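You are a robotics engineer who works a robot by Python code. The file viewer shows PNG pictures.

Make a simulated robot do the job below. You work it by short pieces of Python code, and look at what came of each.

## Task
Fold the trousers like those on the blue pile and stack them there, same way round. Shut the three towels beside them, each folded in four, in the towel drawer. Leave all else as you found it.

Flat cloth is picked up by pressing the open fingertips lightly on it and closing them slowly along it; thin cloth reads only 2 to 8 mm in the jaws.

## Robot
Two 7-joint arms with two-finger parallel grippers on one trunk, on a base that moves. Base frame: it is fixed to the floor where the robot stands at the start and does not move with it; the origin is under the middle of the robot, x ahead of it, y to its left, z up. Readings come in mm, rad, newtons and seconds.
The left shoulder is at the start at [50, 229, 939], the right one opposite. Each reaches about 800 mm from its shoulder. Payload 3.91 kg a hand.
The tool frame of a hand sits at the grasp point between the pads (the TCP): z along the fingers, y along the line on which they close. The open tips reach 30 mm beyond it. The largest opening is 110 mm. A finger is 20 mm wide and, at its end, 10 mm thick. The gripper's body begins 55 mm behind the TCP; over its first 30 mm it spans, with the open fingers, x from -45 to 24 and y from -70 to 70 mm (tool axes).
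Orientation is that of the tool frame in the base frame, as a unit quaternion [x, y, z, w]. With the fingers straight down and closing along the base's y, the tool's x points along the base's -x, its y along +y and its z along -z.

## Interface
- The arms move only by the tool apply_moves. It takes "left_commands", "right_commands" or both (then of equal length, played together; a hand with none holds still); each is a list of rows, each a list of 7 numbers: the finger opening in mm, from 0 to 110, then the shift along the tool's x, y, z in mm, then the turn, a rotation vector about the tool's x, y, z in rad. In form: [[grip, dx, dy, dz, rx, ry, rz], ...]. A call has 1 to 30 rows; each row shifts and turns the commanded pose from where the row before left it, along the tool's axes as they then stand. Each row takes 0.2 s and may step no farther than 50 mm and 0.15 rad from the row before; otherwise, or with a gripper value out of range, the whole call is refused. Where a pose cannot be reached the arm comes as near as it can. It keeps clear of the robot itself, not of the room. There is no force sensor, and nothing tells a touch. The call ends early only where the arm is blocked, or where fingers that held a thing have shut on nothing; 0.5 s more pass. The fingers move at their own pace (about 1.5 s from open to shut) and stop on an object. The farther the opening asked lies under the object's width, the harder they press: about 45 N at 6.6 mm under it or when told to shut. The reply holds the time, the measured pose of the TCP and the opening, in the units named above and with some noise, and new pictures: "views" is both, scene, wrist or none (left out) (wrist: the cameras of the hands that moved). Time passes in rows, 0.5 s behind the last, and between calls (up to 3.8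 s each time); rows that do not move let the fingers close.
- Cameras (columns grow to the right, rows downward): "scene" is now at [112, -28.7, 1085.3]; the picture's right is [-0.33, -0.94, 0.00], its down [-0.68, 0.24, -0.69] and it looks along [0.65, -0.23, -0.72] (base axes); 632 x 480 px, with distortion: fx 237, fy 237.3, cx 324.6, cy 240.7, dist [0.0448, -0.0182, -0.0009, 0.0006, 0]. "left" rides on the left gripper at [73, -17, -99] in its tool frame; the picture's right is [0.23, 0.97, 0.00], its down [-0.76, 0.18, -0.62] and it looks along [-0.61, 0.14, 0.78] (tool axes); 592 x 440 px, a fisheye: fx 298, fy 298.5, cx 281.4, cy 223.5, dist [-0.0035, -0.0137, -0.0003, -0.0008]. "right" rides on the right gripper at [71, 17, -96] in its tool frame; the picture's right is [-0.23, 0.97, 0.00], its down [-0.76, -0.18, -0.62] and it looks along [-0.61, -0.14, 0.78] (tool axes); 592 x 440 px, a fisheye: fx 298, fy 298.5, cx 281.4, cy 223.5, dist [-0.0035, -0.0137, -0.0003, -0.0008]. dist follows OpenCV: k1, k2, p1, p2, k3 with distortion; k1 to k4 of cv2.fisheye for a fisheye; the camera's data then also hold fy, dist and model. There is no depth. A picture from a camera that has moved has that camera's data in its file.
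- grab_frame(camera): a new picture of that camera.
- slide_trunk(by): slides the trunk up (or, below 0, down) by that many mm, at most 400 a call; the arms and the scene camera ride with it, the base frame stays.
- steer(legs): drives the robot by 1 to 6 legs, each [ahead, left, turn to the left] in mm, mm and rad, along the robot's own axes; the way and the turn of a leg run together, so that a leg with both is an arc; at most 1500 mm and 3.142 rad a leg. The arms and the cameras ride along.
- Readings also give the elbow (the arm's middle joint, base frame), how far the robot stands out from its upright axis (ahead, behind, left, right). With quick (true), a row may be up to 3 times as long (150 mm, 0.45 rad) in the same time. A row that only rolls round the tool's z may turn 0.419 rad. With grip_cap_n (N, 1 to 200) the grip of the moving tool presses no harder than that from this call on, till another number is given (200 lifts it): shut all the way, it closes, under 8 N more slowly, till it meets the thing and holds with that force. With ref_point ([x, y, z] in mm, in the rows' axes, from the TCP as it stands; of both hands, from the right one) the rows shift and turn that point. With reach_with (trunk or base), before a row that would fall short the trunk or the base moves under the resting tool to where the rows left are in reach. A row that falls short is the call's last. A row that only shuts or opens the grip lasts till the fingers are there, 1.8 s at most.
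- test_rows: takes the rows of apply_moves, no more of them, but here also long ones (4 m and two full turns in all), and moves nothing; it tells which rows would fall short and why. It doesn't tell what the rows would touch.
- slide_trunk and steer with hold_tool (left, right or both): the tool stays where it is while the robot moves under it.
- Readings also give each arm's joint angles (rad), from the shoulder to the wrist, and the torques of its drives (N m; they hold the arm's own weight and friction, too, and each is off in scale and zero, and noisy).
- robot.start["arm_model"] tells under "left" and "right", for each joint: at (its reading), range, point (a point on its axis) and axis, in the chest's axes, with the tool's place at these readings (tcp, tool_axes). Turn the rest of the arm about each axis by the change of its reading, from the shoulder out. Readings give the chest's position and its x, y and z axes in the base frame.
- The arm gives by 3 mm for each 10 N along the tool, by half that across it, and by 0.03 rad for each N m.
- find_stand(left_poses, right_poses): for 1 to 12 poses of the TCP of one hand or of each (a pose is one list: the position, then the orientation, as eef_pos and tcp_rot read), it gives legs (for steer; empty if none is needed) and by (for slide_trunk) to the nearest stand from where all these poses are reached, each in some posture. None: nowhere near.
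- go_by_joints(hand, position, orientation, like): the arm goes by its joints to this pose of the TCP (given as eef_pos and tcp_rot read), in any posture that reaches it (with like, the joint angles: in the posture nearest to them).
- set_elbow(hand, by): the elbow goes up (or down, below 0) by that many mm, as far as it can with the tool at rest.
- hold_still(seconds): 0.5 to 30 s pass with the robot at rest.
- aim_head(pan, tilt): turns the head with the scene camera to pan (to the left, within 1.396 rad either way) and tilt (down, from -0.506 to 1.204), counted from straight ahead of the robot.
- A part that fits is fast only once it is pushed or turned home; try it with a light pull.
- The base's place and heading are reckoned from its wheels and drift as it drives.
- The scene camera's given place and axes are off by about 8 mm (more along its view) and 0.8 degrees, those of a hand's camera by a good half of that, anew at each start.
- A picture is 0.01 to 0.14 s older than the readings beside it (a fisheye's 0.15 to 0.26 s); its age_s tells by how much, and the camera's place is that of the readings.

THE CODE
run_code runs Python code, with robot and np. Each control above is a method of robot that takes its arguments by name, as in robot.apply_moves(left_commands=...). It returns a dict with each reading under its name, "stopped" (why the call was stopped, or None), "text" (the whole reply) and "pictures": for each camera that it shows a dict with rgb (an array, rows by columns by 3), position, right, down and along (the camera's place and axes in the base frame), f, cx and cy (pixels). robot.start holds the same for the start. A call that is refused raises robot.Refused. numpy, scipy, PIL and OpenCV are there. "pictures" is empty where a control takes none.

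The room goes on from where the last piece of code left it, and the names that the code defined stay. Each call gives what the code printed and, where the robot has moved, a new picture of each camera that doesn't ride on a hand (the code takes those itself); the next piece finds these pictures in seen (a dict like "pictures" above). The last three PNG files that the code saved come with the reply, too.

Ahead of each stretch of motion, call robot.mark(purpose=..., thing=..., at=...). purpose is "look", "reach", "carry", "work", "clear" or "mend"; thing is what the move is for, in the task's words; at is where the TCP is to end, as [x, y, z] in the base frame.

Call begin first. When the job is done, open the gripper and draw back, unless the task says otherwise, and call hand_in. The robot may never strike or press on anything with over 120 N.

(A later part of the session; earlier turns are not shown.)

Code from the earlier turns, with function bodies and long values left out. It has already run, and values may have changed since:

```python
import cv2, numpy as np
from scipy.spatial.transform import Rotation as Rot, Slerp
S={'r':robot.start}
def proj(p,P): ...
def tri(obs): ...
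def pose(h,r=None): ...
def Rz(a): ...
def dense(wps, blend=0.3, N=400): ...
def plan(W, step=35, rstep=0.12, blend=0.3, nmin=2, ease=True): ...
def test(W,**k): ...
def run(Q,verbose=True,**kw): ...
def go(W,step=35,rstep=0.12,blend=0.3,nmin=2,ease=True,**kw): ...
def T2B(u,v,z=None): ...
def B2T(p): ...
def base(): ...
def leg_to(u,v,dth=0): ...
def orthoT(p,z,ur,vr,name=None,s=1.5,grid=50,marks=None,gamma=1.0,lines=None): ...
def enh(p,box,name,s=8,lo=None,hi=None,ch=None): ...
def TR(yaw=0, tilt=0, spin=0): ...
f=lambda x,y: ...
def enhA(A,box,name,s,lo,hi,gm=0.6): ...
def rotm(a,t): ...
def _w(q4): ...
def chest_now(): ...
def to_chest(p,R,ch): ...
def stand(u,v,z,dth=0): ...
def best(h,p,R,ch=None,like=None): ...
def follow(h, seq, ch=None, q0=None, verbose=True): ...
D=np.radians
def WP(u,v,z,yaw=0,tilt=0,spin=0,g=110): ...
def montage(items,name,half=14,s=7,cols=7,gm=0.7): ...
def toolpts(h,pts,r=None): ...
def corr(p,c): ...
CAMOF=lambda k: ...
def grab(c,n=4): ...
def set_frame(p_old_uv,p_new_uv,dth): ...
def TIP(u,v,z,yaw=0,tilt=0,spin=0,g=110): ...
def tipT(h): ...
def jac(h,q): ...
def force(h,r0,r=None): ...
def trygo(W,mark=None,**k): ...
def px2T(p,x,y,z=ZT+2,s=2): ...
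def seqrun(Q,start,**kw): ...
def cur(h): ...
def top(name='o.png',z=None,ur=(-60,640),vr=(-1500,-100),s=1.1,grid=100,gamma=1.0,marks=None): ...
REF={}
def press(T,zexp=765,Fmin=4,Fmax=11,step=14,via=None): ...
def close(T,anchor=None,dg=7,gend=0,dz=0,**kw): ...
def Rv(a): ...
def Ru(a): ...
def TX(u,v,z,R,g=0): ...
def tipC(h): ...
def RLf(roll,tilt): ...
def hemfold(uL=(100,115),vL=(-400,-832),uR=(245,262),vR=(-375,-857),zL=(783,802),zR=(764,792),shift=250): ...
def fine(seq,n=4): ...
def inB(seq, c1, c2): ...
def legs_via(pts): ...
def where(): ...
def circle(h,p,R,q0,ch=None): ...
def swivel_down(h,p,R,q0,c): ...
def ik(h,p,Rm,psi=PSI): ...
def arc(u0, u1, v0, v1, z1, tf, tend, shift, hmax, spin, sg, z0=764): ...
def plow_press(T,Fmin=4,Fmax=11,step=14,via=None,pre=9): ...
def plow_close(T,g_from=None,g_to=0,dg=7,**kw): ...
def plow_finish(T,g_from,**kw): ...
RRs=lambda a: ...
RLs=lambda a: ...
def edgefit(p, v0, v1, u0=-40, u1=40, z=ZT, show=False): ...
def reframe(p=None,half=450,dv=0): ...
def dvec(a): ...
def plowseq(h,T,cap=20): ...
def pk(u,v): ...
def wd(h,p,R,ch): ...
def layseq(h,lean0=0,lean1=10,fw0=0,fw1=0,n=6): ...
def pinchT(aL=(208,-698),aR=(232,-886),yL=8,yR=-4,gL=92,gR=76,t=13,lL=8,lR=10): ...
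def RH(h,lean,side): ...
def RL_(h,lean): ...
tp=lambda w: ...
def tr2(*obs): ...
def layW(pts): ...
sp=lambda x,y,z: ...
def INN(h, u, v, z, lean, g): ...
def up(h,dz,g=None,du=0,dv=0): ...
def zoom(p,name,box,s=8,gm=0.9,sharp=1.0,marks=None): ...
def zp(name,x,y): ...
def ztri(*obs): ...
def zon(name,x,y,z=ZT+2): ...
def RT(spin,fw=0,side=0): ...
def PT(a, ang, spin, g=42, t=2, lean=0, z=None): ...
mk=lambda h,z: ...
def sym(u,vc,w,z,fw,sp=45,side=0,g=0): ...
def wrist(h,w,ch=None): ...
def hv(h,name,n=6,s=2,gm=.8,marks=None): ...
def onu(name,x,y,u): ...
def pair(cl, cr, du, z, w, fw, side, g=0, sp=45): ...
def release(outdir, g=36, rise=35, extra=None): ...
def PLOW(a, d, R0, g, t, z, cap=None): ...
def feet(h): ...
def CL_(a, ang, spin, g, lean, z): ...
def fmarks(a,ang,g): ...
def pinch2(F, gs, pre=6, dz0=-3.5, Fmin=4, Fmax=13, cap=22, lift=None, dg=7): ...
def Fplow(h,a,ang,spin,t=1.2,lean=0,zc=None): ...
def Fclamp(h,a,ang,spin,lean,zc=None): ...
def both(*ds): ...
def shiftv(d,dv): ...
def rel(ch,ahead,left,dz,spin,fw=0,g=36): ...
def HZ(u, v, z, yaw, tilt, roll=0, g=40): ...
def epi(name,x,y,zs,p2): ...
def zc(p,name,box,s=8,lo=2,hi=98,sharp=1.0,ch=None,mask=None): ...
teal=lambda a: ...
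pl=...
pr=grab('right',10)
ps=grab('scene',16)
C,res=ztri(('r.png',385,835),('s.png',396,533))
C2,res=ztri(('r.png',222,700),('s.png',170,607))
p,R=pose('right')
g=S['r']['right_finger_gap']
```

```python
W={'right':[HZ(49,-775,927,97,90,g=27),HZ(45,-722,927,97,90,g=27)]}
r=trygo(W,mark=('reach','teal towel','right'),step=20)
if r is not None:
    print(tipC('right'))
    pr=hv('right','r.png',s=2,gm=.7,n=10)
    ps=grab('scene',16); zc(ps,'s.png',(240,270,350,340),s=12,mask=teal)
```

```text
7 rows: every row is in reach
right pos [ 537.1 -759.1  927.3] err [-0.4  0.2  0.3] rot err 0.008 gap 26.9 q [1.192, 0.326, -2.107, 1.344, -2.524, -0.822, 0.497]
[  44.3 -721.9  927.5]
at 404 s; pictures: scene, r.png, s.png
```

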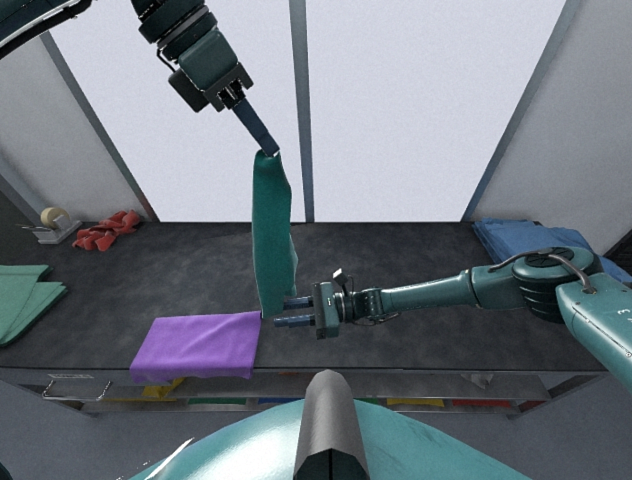

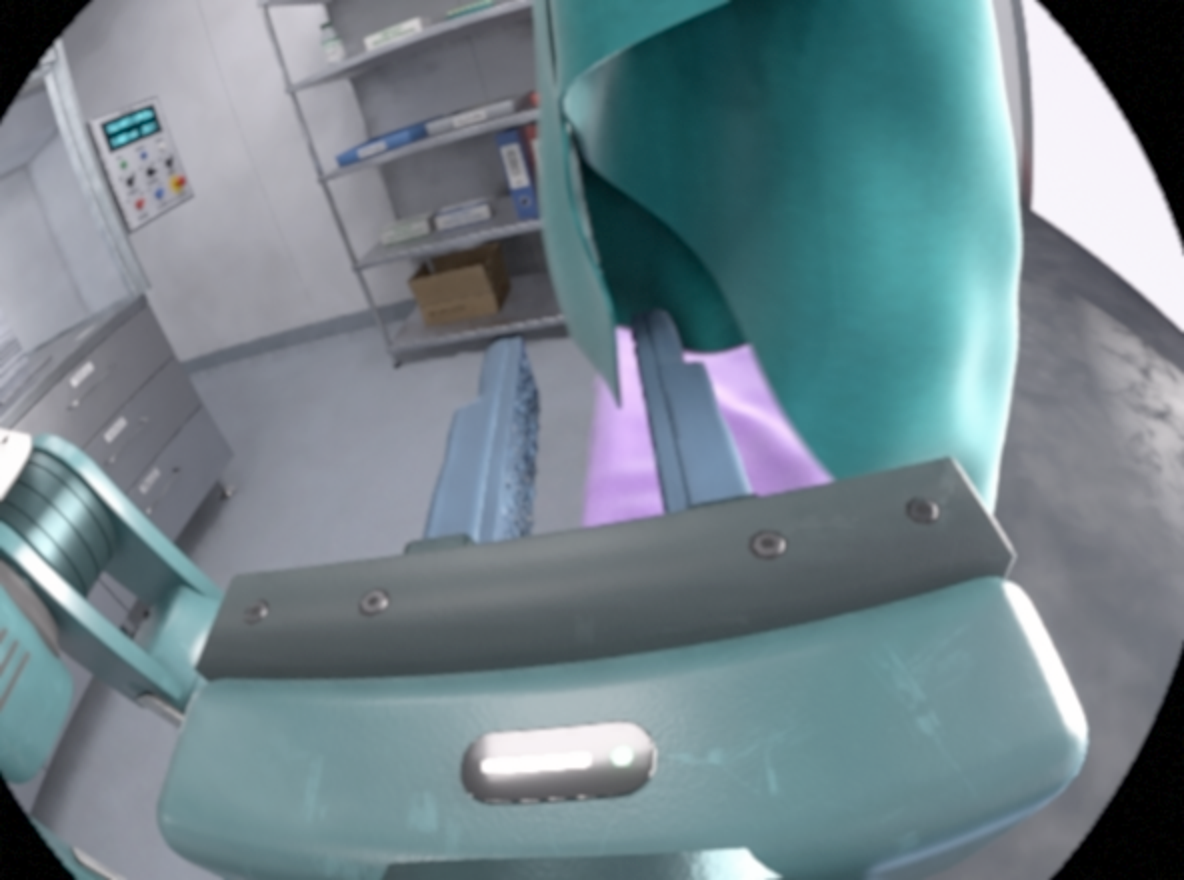

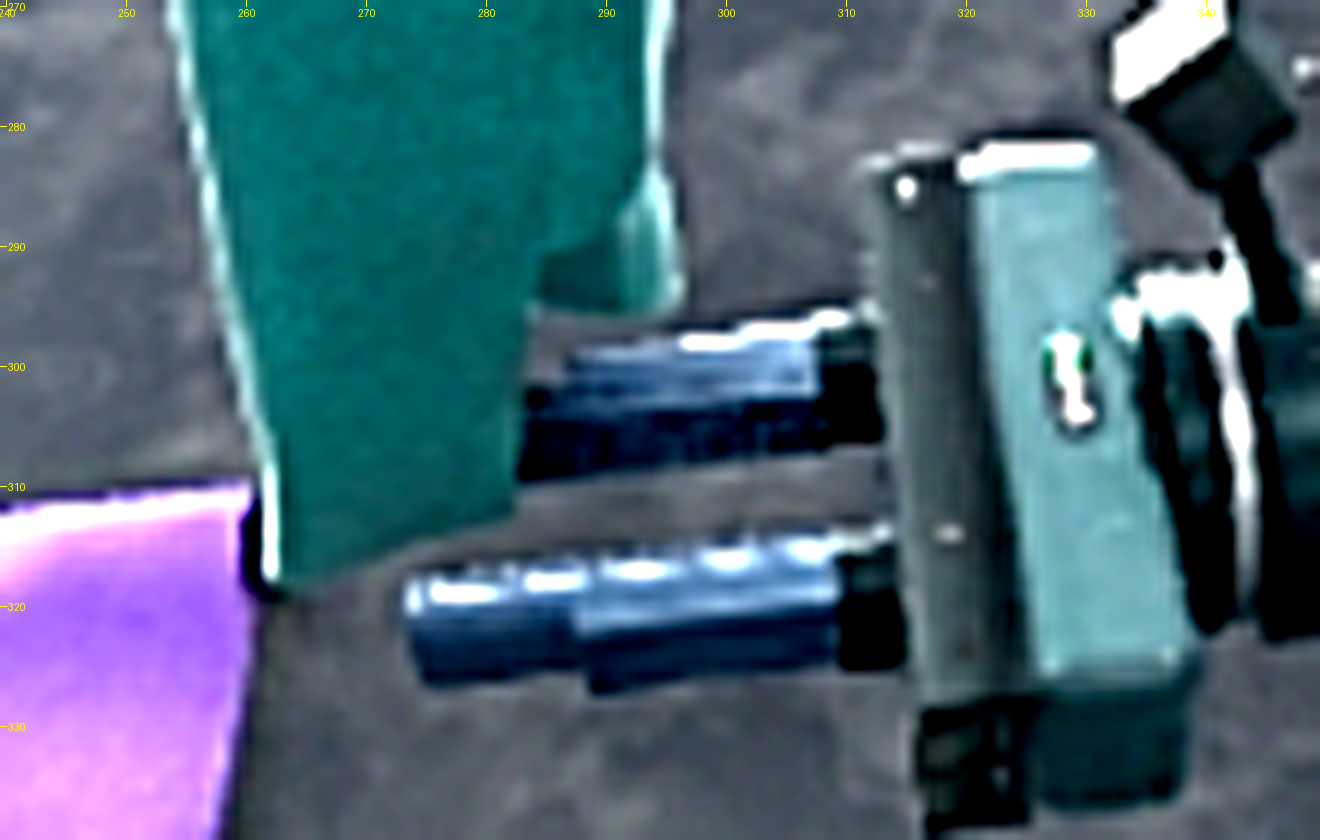

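```python
robot.mark(purpose='reach',thing='teal towel',at=[float(x) for x in HZ(47,-722,927,97,90)[0]])
st={'right':cur('right')}
r=seqrun({'right':[HZ(46,-722,927,97,90,g=g) for g in (18,9,0,0,0)]},st)
print(r['right_finger_gap'],r['left_finger_gap'])
pr=hv('right','r.png',s=1.5,gm=.7,n=6)
RL=cur('left')[1]
W={'left':[TX(85,-745,1245,Rz(D(35))*Rot.from_rotvec((RL*RT(115,0,0).inv()).as_rotvec()*0.7)*RT(115,0,0)),TX(40,-725,1190,RT(190,8,0)),TX(-20,-712,1095,RT(225,5,0))],
   'right':[HZ(55,-800,960,55,78,g=0),HZ(35,-930,1020,45,35,g=0),TX(-20,-1027,1095,RT(-90,5,0))]}
r=test(W,step=35,rstep=0.11)
```

```text
2.0 2.3
24 rows: every row is in reach
at 407 s; pictures: scene, r.png
```

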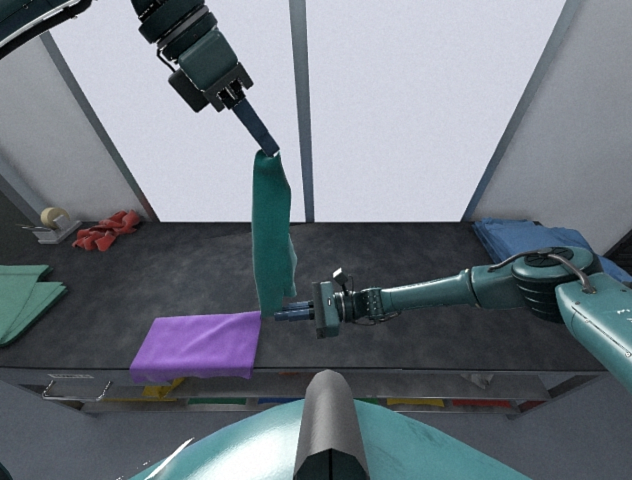

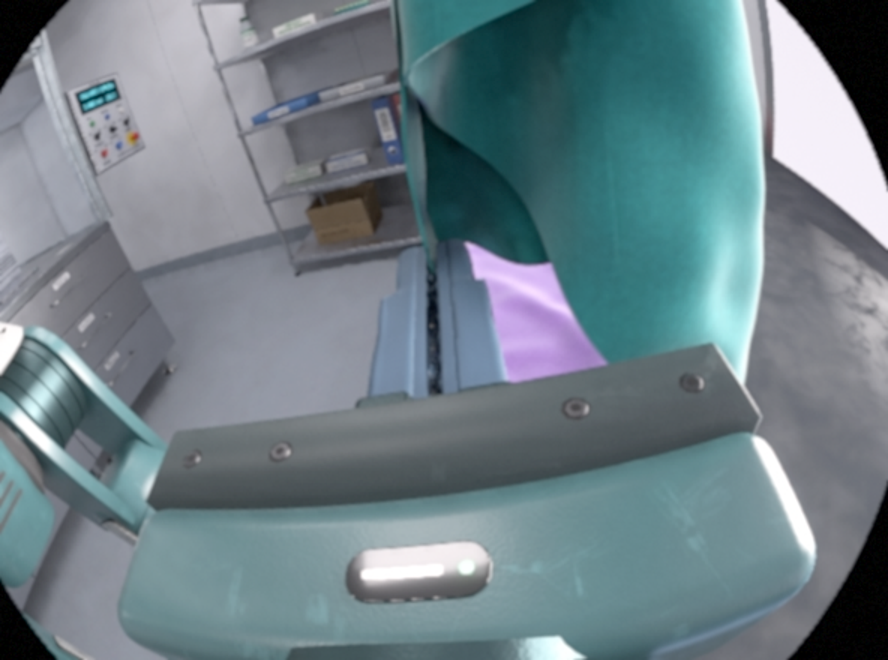

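```python
Q=plan(W,step=35,rstep=0.11)
tipof=lambda w:w[0]+w[1].apply([0,0,30.])
print([int(np.linalg.norm(tipof(a)-tipof(b))) for a,b in zip(Q['left'],Q['right'])])
robot.mark(purpose='work',thing='teal towel',at=[float(x) for x in W['right'][-1][0]])
r=go(W,step=35,rstep=0.11)
print(tipC('left'),tipC('right'))
ps=grab('scene',10); zoom(ps,'s.png',(200,230,490,400),s=5,gm=0.7)
pl=hv('left','l.png',s=1.5,gm=1.0); pr=hv('right','r.png',s=1.5,gm=1.0)
```

```text
[329, 321, 315, 308, 302, 297, 290, 282, 275, 268, 263, 260, 260, 261, 262, 263, 265, 267, 272, 279, 287, 297, 308, 314]
left pos [ 475.  -706.6 1125.3] err [0.2 0.5 0.4] rot err 0.006 gap 2.3 q [2.096, 0.716, -1.838, 2.292, -1.302, 1.375, 2.292]
right pos [  417.7 -1017.7  1125.2] err [ 0.8 -0.9  0.3] rot err 0.004 gap 2.0 q [1.33, 0.925, -1.012, 2.351, -1.503, 1.916, -0.187]
[ -19.9 -711.6 1095.4] [  -19.1 -1027.8  1095.3]
at 414 s; pictures: scene, s.png, l.png, r.png
```

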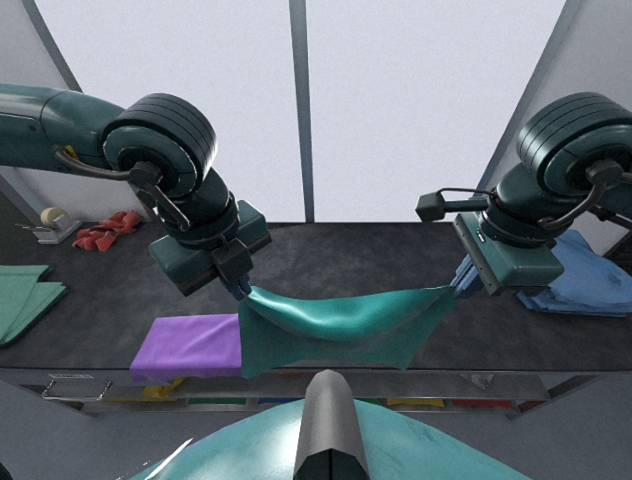

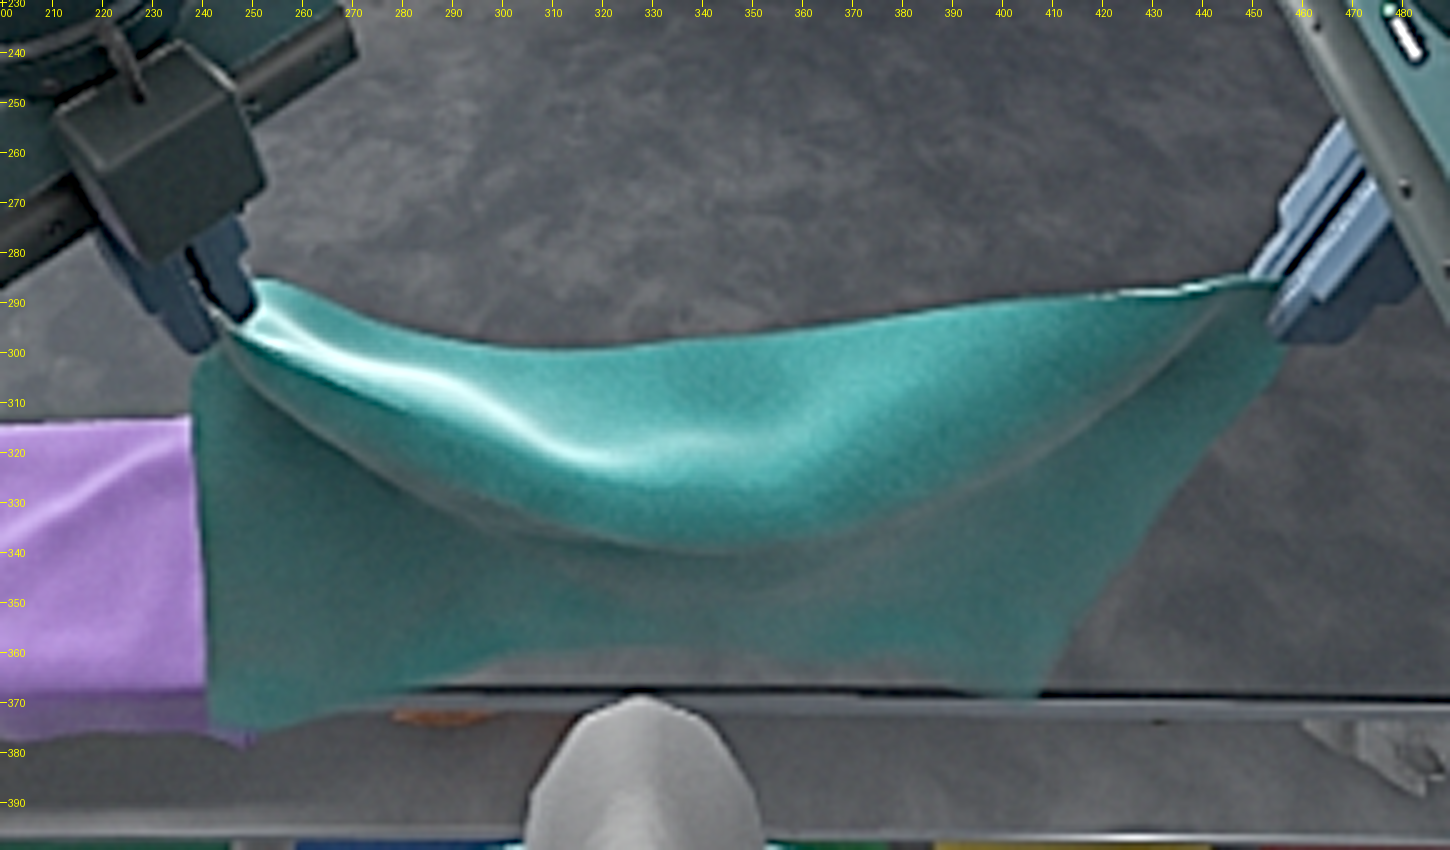

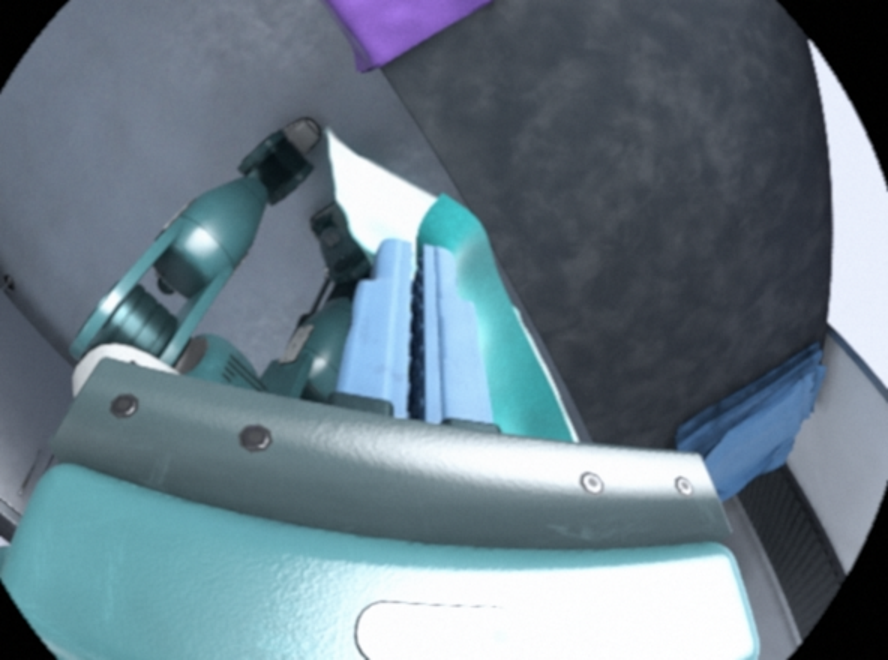

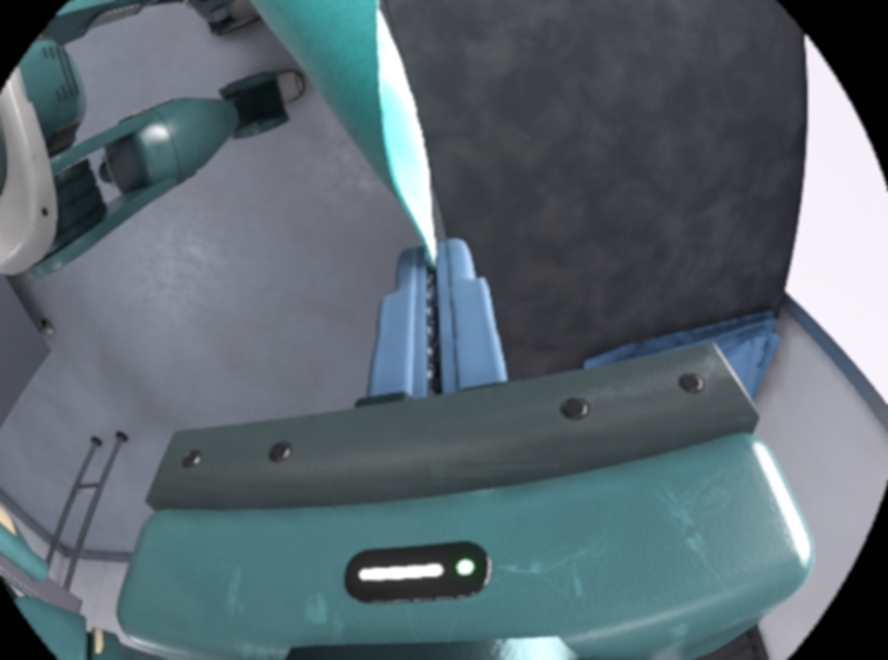

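```python
W={'left':[TX(-26,-712,1095,RT(150,5,0)),TX(-32,-712,1095,RT(70,5,0))],'right':[TX(-26,-1032,1095,RT(-90,5,0)),TX(-32,-1038,1095,RT(-90,5,0))]}
r=trygo(W,mark=('work','teal towel','left'),step=35,rstep=0.14)
print(tipC('left'),tipC('right'))
ps=grab('scene',10); zoom(ps,'s.png',(200,230,490,400),s=5,gm=0.7)
pl=hv('left','l.png',s=1.5,gm=1.0); pr=hv('right','r.png',s=1.5,gm=1.0)
```

```text
21 rows: every row is in reach
left pos [ 463.  -706.6 1126.1] err [-0.  -1.7  1.2] rot err 0.011 gap 2.3 q [1.911, 0.738, -1.628, 2.328, -1.36, 1.515, -0.34]
right pos [  403.1 -1024.8  1125.3] err [0.  0.6 0.4] rot err 0.006 gap 2.0 q [1.506, 1.035, -1.196, 2.402, -1.436, 1.787, -0.202]
[ -31.6 -714.  1096.2] [  -32.1 -1037.3  1095.4]
at 419 s; pictures: scene, s.png, l.png, r.png
```

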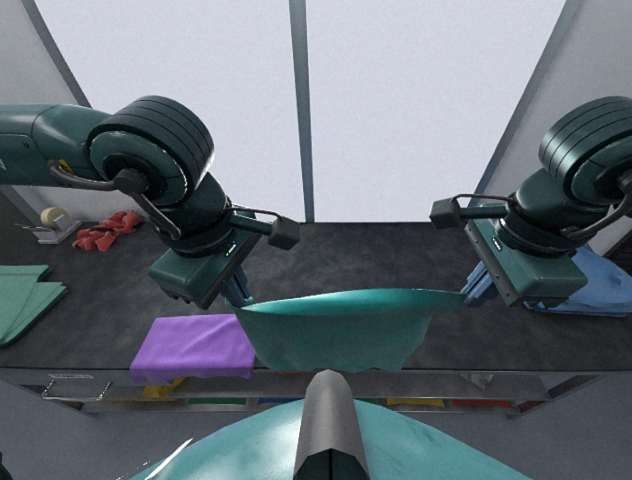

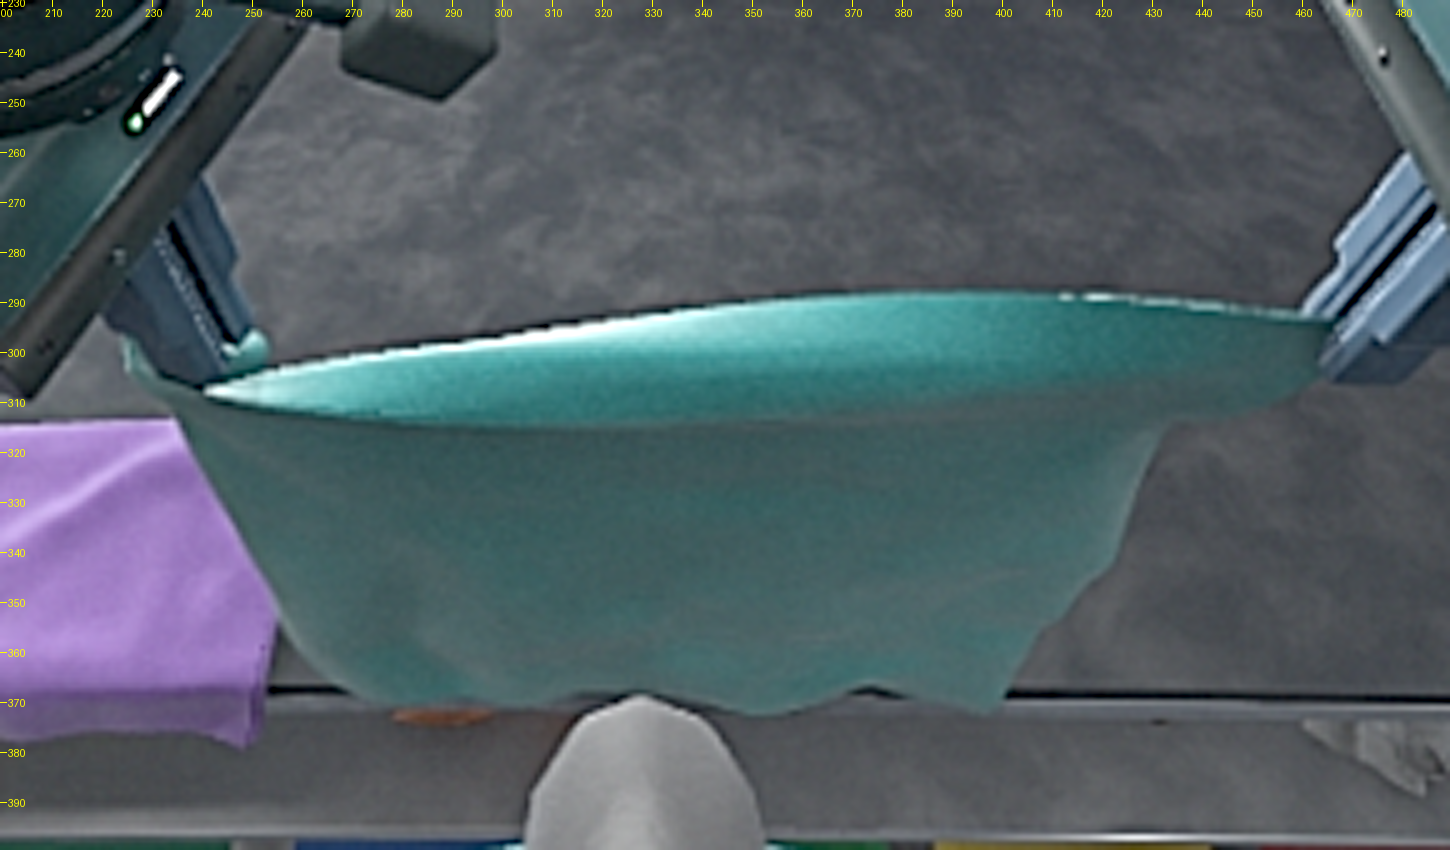

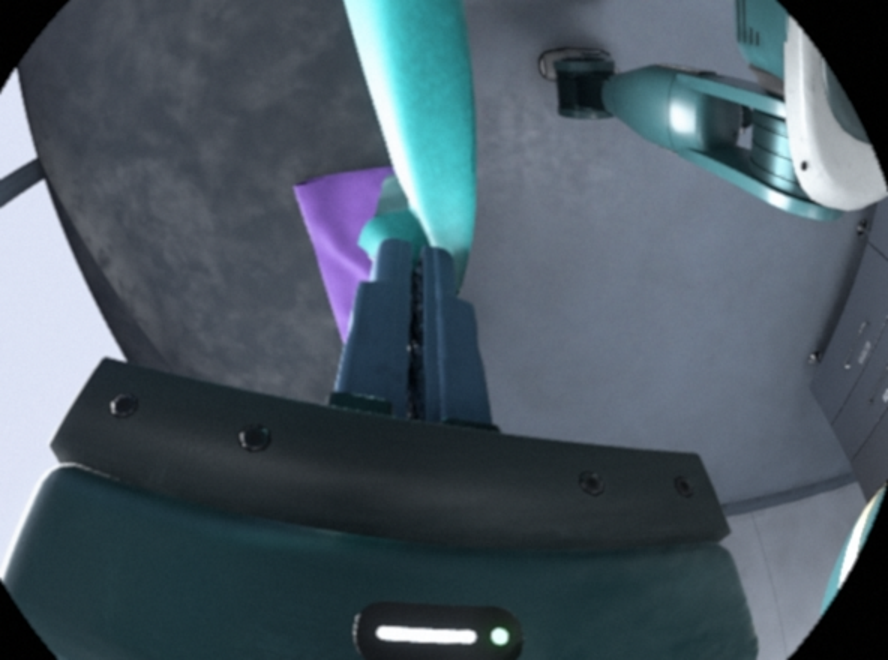

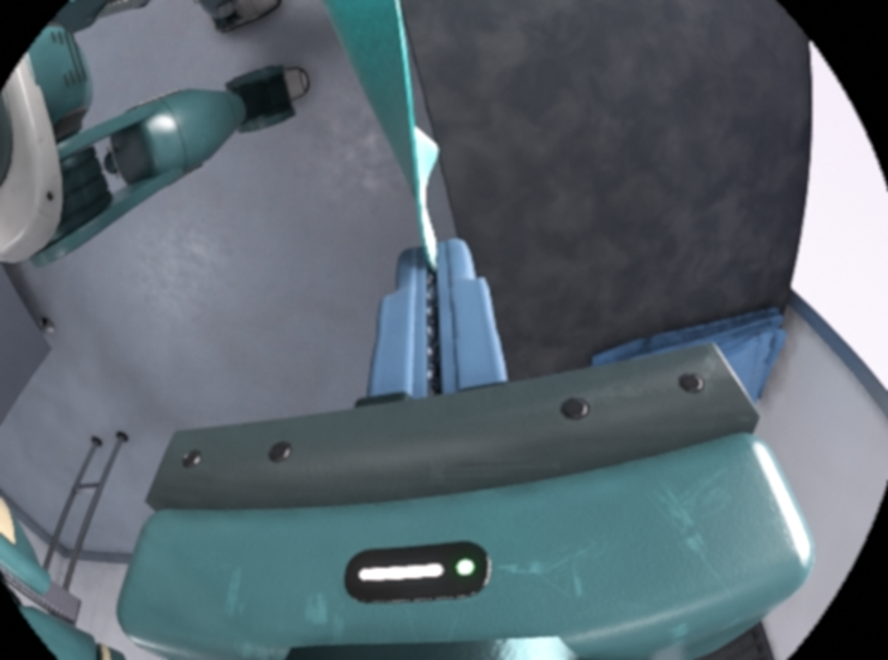

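```python
ps=grab('scene',20); zoom(ps,'s.png',(210,275,280,335),s=16,gm=0.6,sharp=1.3)
pl=grab('left',12); zoom(pl,'l.png',(215,90,335,220),s=8,gm=0.9)
pr=grab('right',12); zoom(pr,'r.png',(130,0,330,190),s=5,gm=0.9)
```

```text
at 419 s; pictures: s.png, l.png, r.png
```

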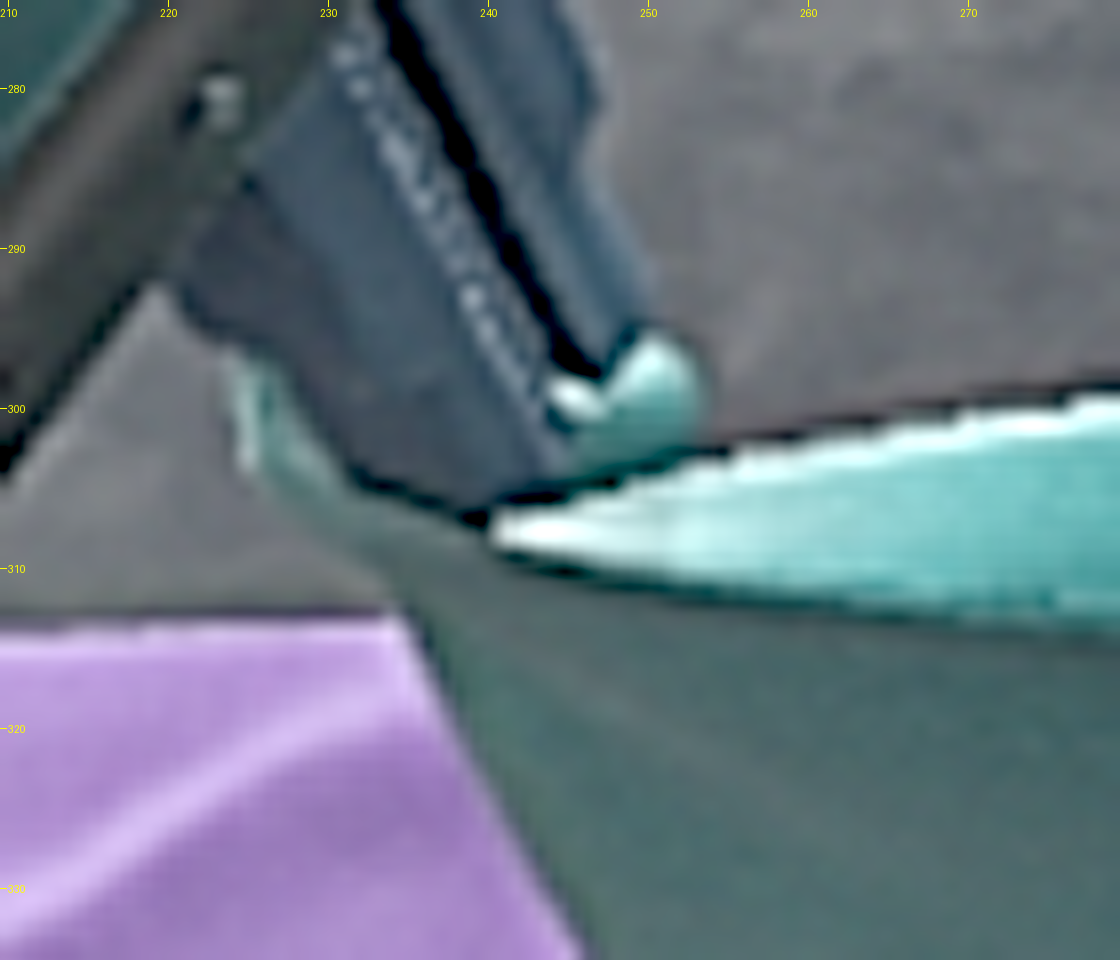

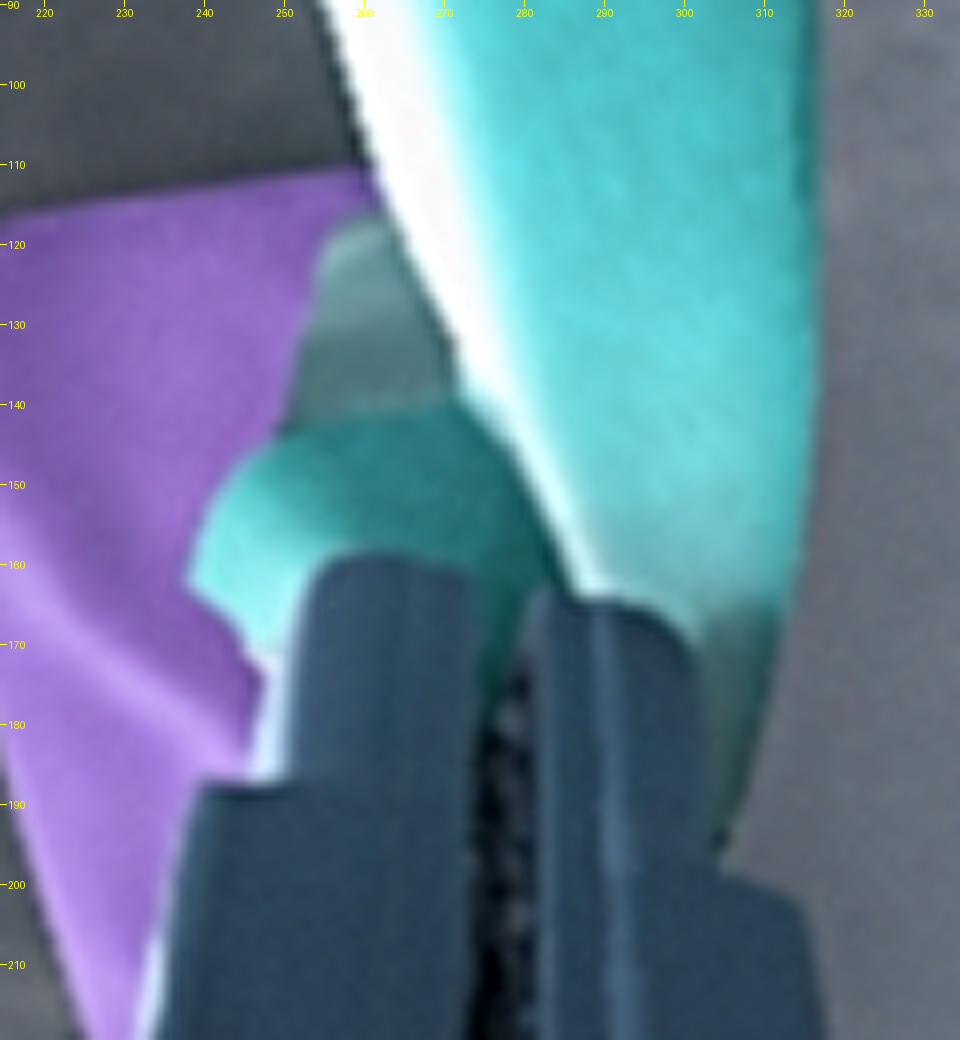

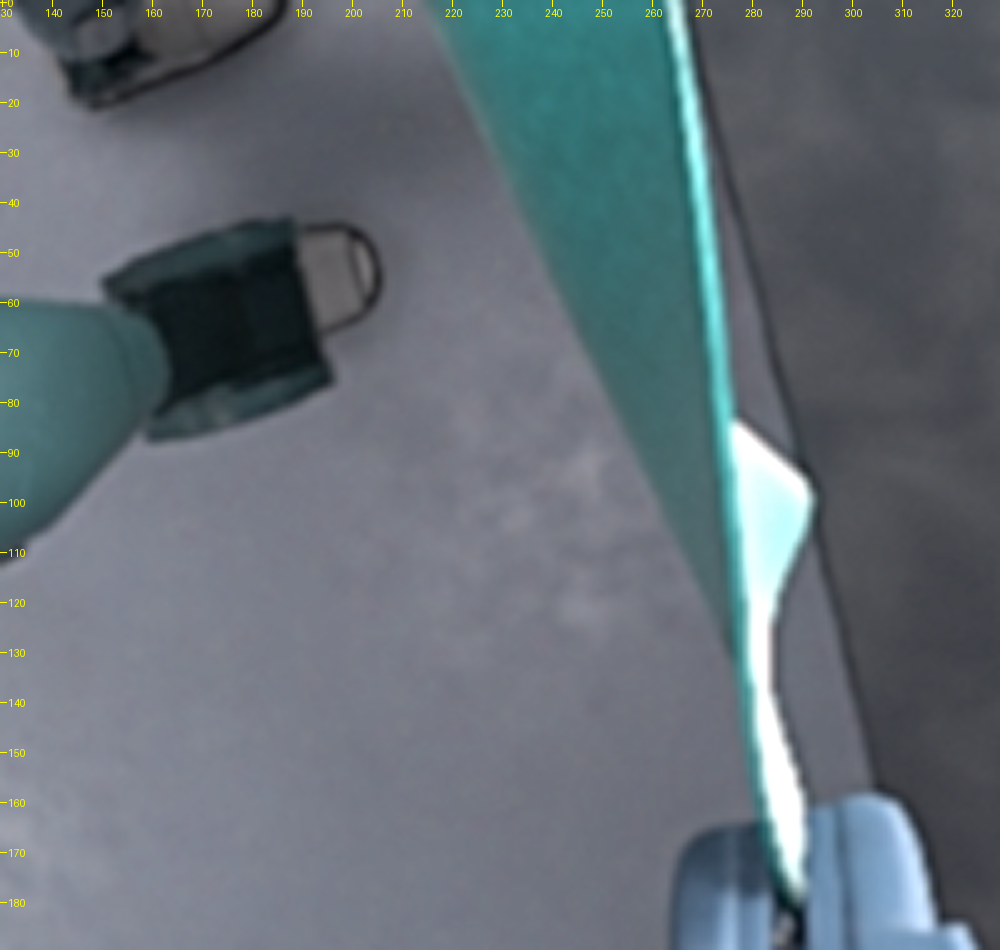

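```python
ps=grab('scene',10); zoom(ps,'s.png',(200,230,490,400),s=5,gm=0.7)
for u in (-10,-25,-40): print(onu('s.png',360,700,u),onu('s.png',998,712,u))
def teal2(u,z,fw,w=327,vc=-877,sl=70,sr=-90): return {'left':TX(u,vc+w/2,z,RT(sl,fw,0)),'right':TX(u,vc-w/2,z,RT(sr,fw,0))}
W=both(teal2(-48,1075,5),teal2(-48,945,5),teal2(-14,875,8),teal2(105,858,12),teal2(192,882,15))
r=trygo(W,mark=('work','teal towel'),step=32)
if r is not None:
    print(r['left_finger_gap'],r['right_finger_gap'],where())
    pl=hv('left','l.png',s=1.5,gm=.8); pr=hv('right','r.png',s=1.5,gm=.8)
    ps=grab('scene',10); zoom(ps,'s.png',(220,230,460,400),s=6,gm=0.7)
```

```text
[ -10.  -704.3  769.5] [  -10.  -1013.    758.6]
[ -25.  -713.4  812.5] [  -25.  -1000.7   802.4]
[ -40.  -722.6  855.6] [ -40.  -988.4  846.2]
15 rows: every row is in reach
left pos [ 677.2 -749.1  912.3] err [-0.7 -2.5  1.3] rot err 0.010 gap 2.3 q [1.496, 0.468, -1.939, 1.517, -1.88, 1.045, -0.737]
right pos [  617.6 -1065.5   911.7] err [-0.1  2.6  0.7] rot err 0.010 gap 2.0 q [1.169, 0.719, -1.468, 1.578, -2.075, 1.244, -0.654]
2.3 2.0 [-3.5160e+02 -8.3720e+02  2.0000e-01  1.2433e+03]
at 422 s; pictures: scene, l.png, r.png, s.png
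```

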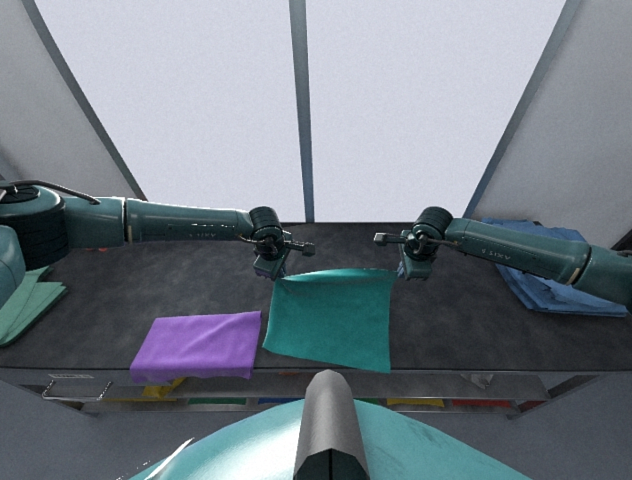

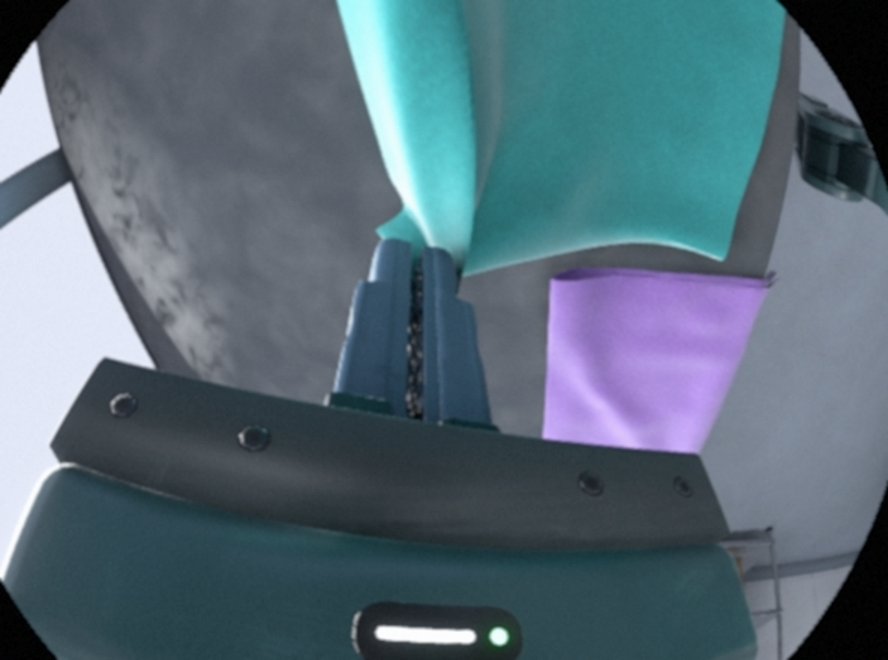

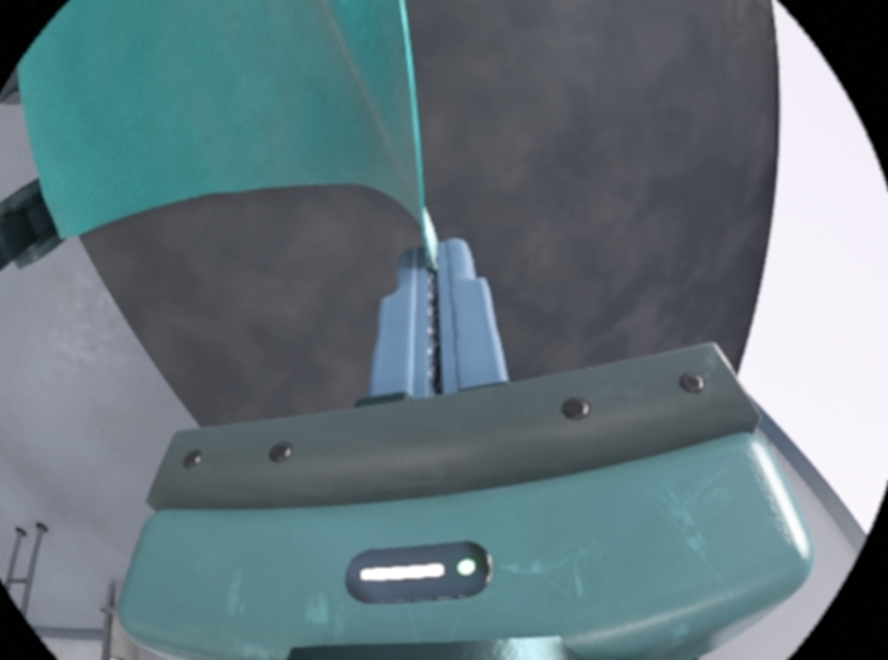

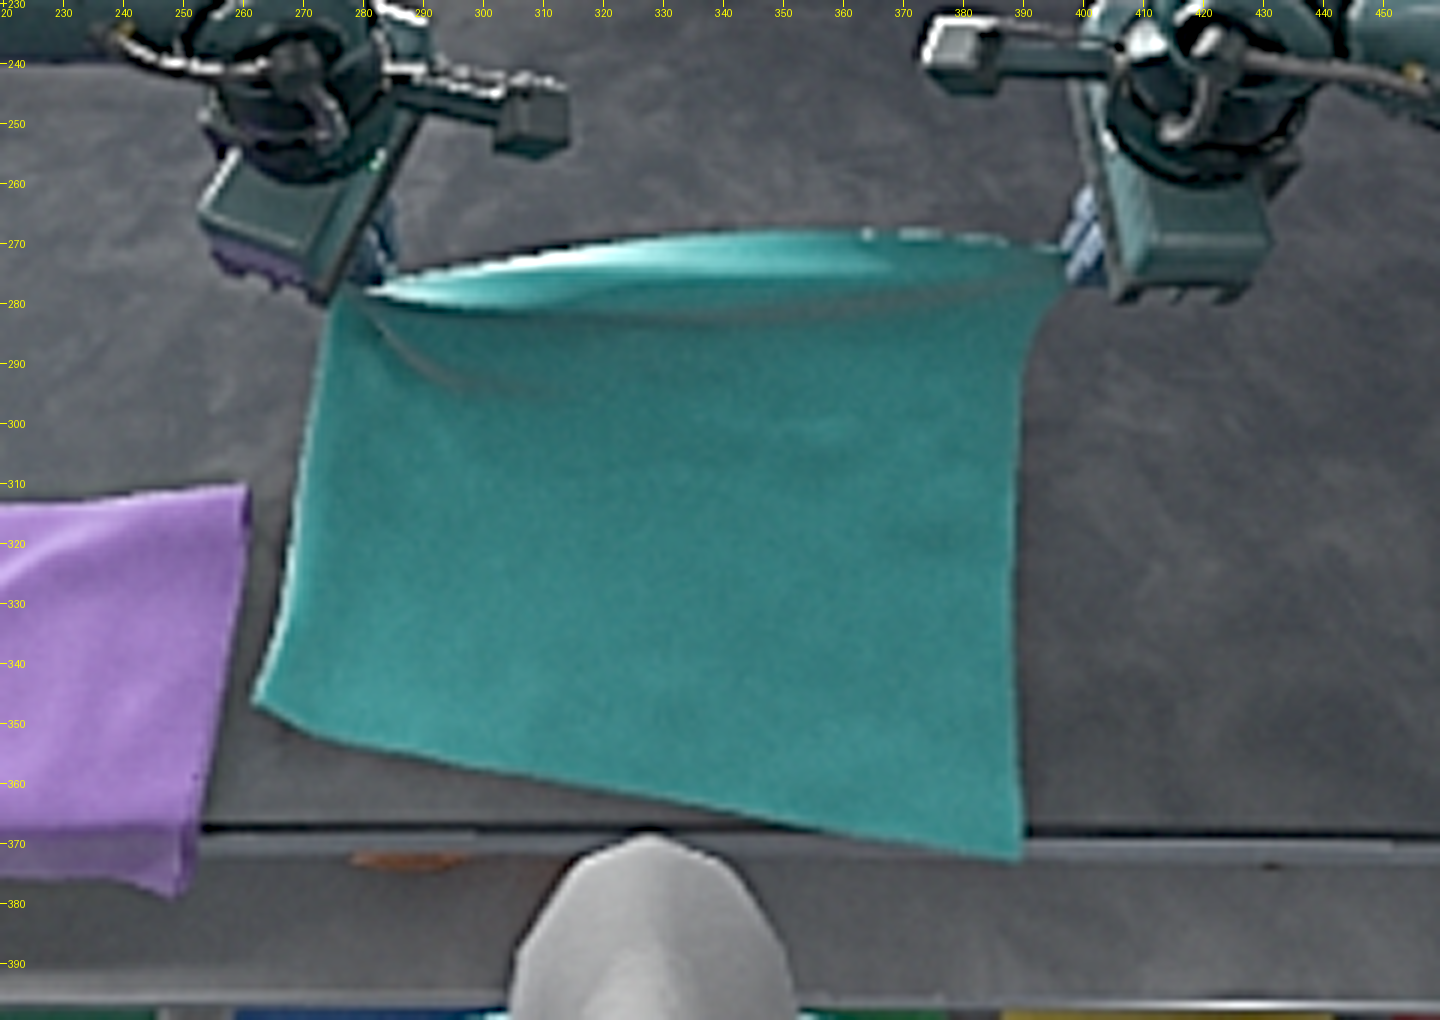

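```python
print('CL',ztri(('s.png',252,703),('l.png',723,261)),'CR',ztri(('s.png',1022,860),('r.png',62,238)))
print('bottom',zon('s.png',330,738,763),zon('s.png',680,800,763),'right side',zon('s.png',1013,600,765),zon('s.png',1022,830,763))
print('purple',zon('l.png',772,277,752),zon('l.png',552,280,768))
print(tipC('left'),tipC('right'))
print(force('left',REF['left']))
```

```text
CL (array([  41.8, -671.9,  773.7]), [[0.6, 0.3], [-0.6, 1.9]]) CR (array([ -12.2, -988.2,  758.7]), [[-0.9, -0.1], [0.5, 1.9]])
bottom [  32.3 -703.6  763. ] [   7.6 -852.7  763. ] right side [   93.8 -1006.7   765. ] [  -2.7 -991.5  763. ]
purple [  -9.8 -656.1  752. ] [ 145.2 -647.5  768. ]
[ 191.8 -716.3  883.3] [  191.2 -1037.8   882.7]
[ 3.6 -7.1 -7.7]
at 422 s; pictures: none, as the robot has not moved
```

```python
def campose(p,h,tcp,R):
    p0,R0=pose(h); M=R*R0.inv(); q=dict(p)
    q['position']=np.array(tcp)+M.apply(np.array(p['position'])-p0)
    for k in ('right','down','along'): q[k]=M.apply(p[k])
    return q
q1=campose(pl,'left',(475,-706.6,1125.3),RT(225,5,0))
X,res=tri([(q1,(219.5,85.5)),(ps,(242,375))]); print('spin225 BL',B2T(X).round(1),res,np.linalg.norm(B2T(X)-[-20,-711.6,1095.4]))
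q2=campose(pl,'left',(463,-706.6,1126.1),RT(70,5,0))
for sxy in [(270,370),(262,362),(256,352)]:
    X,res=tri([(q2,(256,118)),(ps,sxy)]); print('spin70 BL',B2T(X).round(1),res,np.linalg.norm(B2T(X)-[-31.6,-714,1096]))
q3=campose(pr,'right',(403.1,-1024.8,1125.3),RT(-90,5,0))
X,res=tri([(q3,(292,100)),(ps,(399.5,372))]); print('BR',B2T(X).round(1),res,np.linalg.norm(B2T(X)-[-32,-1037,1095]))
pl=grab('left',14); zoom(pl,'l.png',(230,110,340,220),s=10,gm=0.8,sharp=1.5)
```

```text
spin225 BL [ -56.5 -671.4  876.3] [array([-0.4, -0.1]), array([ 0.3, -0.2])] 225.7212111588464
spin70 BL [  27.2 -662.1  730. ] [array([ 10.6, -18.3]), array([ -9.8, -10.1])] 374.32841306640756
spin70 BL [  53.7 -632.6  671.3] [array([  2.8, -10.4]), array([-6.3, -3.6])] 440.7573546779786
spin70 BL [  47.2 -640.2  735.4] [array([ 0.2, -4.3]), array([-2.7, -0.8])] 376.43122542663076
BR [    6.1 -1061.6   708.9] [array([ -2.8, -17.9]), array([13. ,  0.5])] 388.77886585951046
at 422 s; pictures: l.png
```

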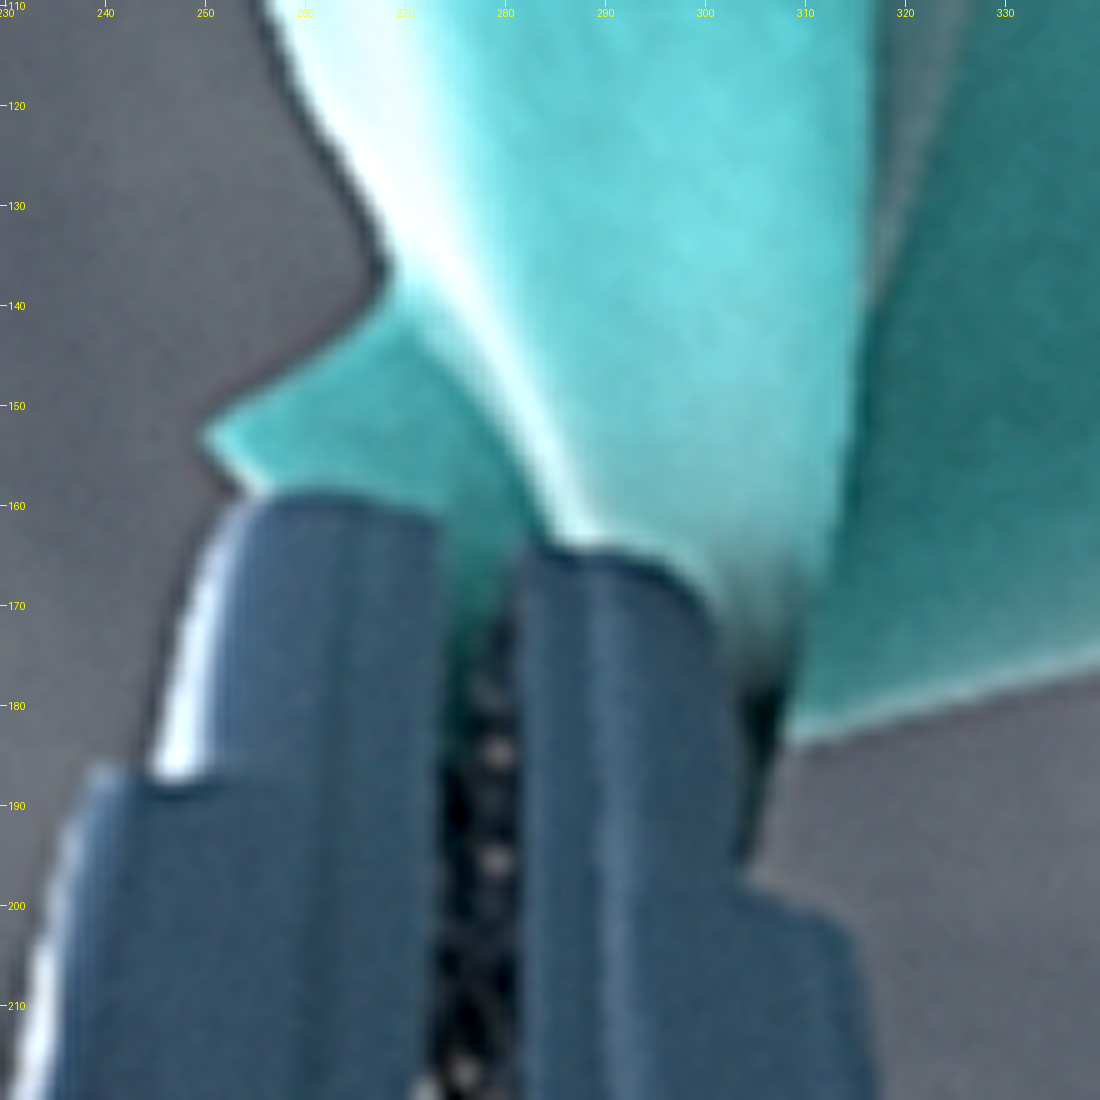

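```python
W={'left':[TX(212,-718,850,RT(160,14,0)),TX(234,-718,815,RT(245,12,0))],'right':[TX(210,-1033,850,RT(-90,14,0)),TX(226,-1031,820,RT(-90,12,0))]}
r=trygo(W,mark=('mend','teal towel','left'),step=30,rstep=0.145)
pl=hv('left','l0.png',s=1.5,gm=.8)
p,R=cur('left')
r=go({'left':[(p+[0,0,3],R,40)]},nmin=4,ease=False,verbose=False)
r=go({'left':[up('left',50,40,du=15,dv=15)]},step=25)
pl=hv('left','l.png',s=2,gm=.8)
ps=grab('scene',10); zoom(ps,'s.png',(220,230,460,400),s=6,gm=0.7)
```

```text
23 rows: every row is in reach
left pos [ 720.  -759.6  845.4] err [ 0.2 -0.5  1.1] rot err 0.005 gap 2.0 q [1.169, 0.326, -1.588, 1.091, -2.014, 1.126, 2.002]
right pos [  654.4 -1064.6   850.6] err [0.  0.7 1.3] rot err 0.004 gap 2.0 q [1.114, 0.538, -1.482, 1.225, -2.042, 1.145, -0.805]
left pos [ 737.5 -747.5  898.6] err [ 0.2 -0.4  1.3] rot err 0.004 gap 40.2 q [1.251, 0.379, -1.546, 1.141, -1.958, 1.213, 1.958]
at 430 s; pictures: scene, l0.png, l.png, s.png
```

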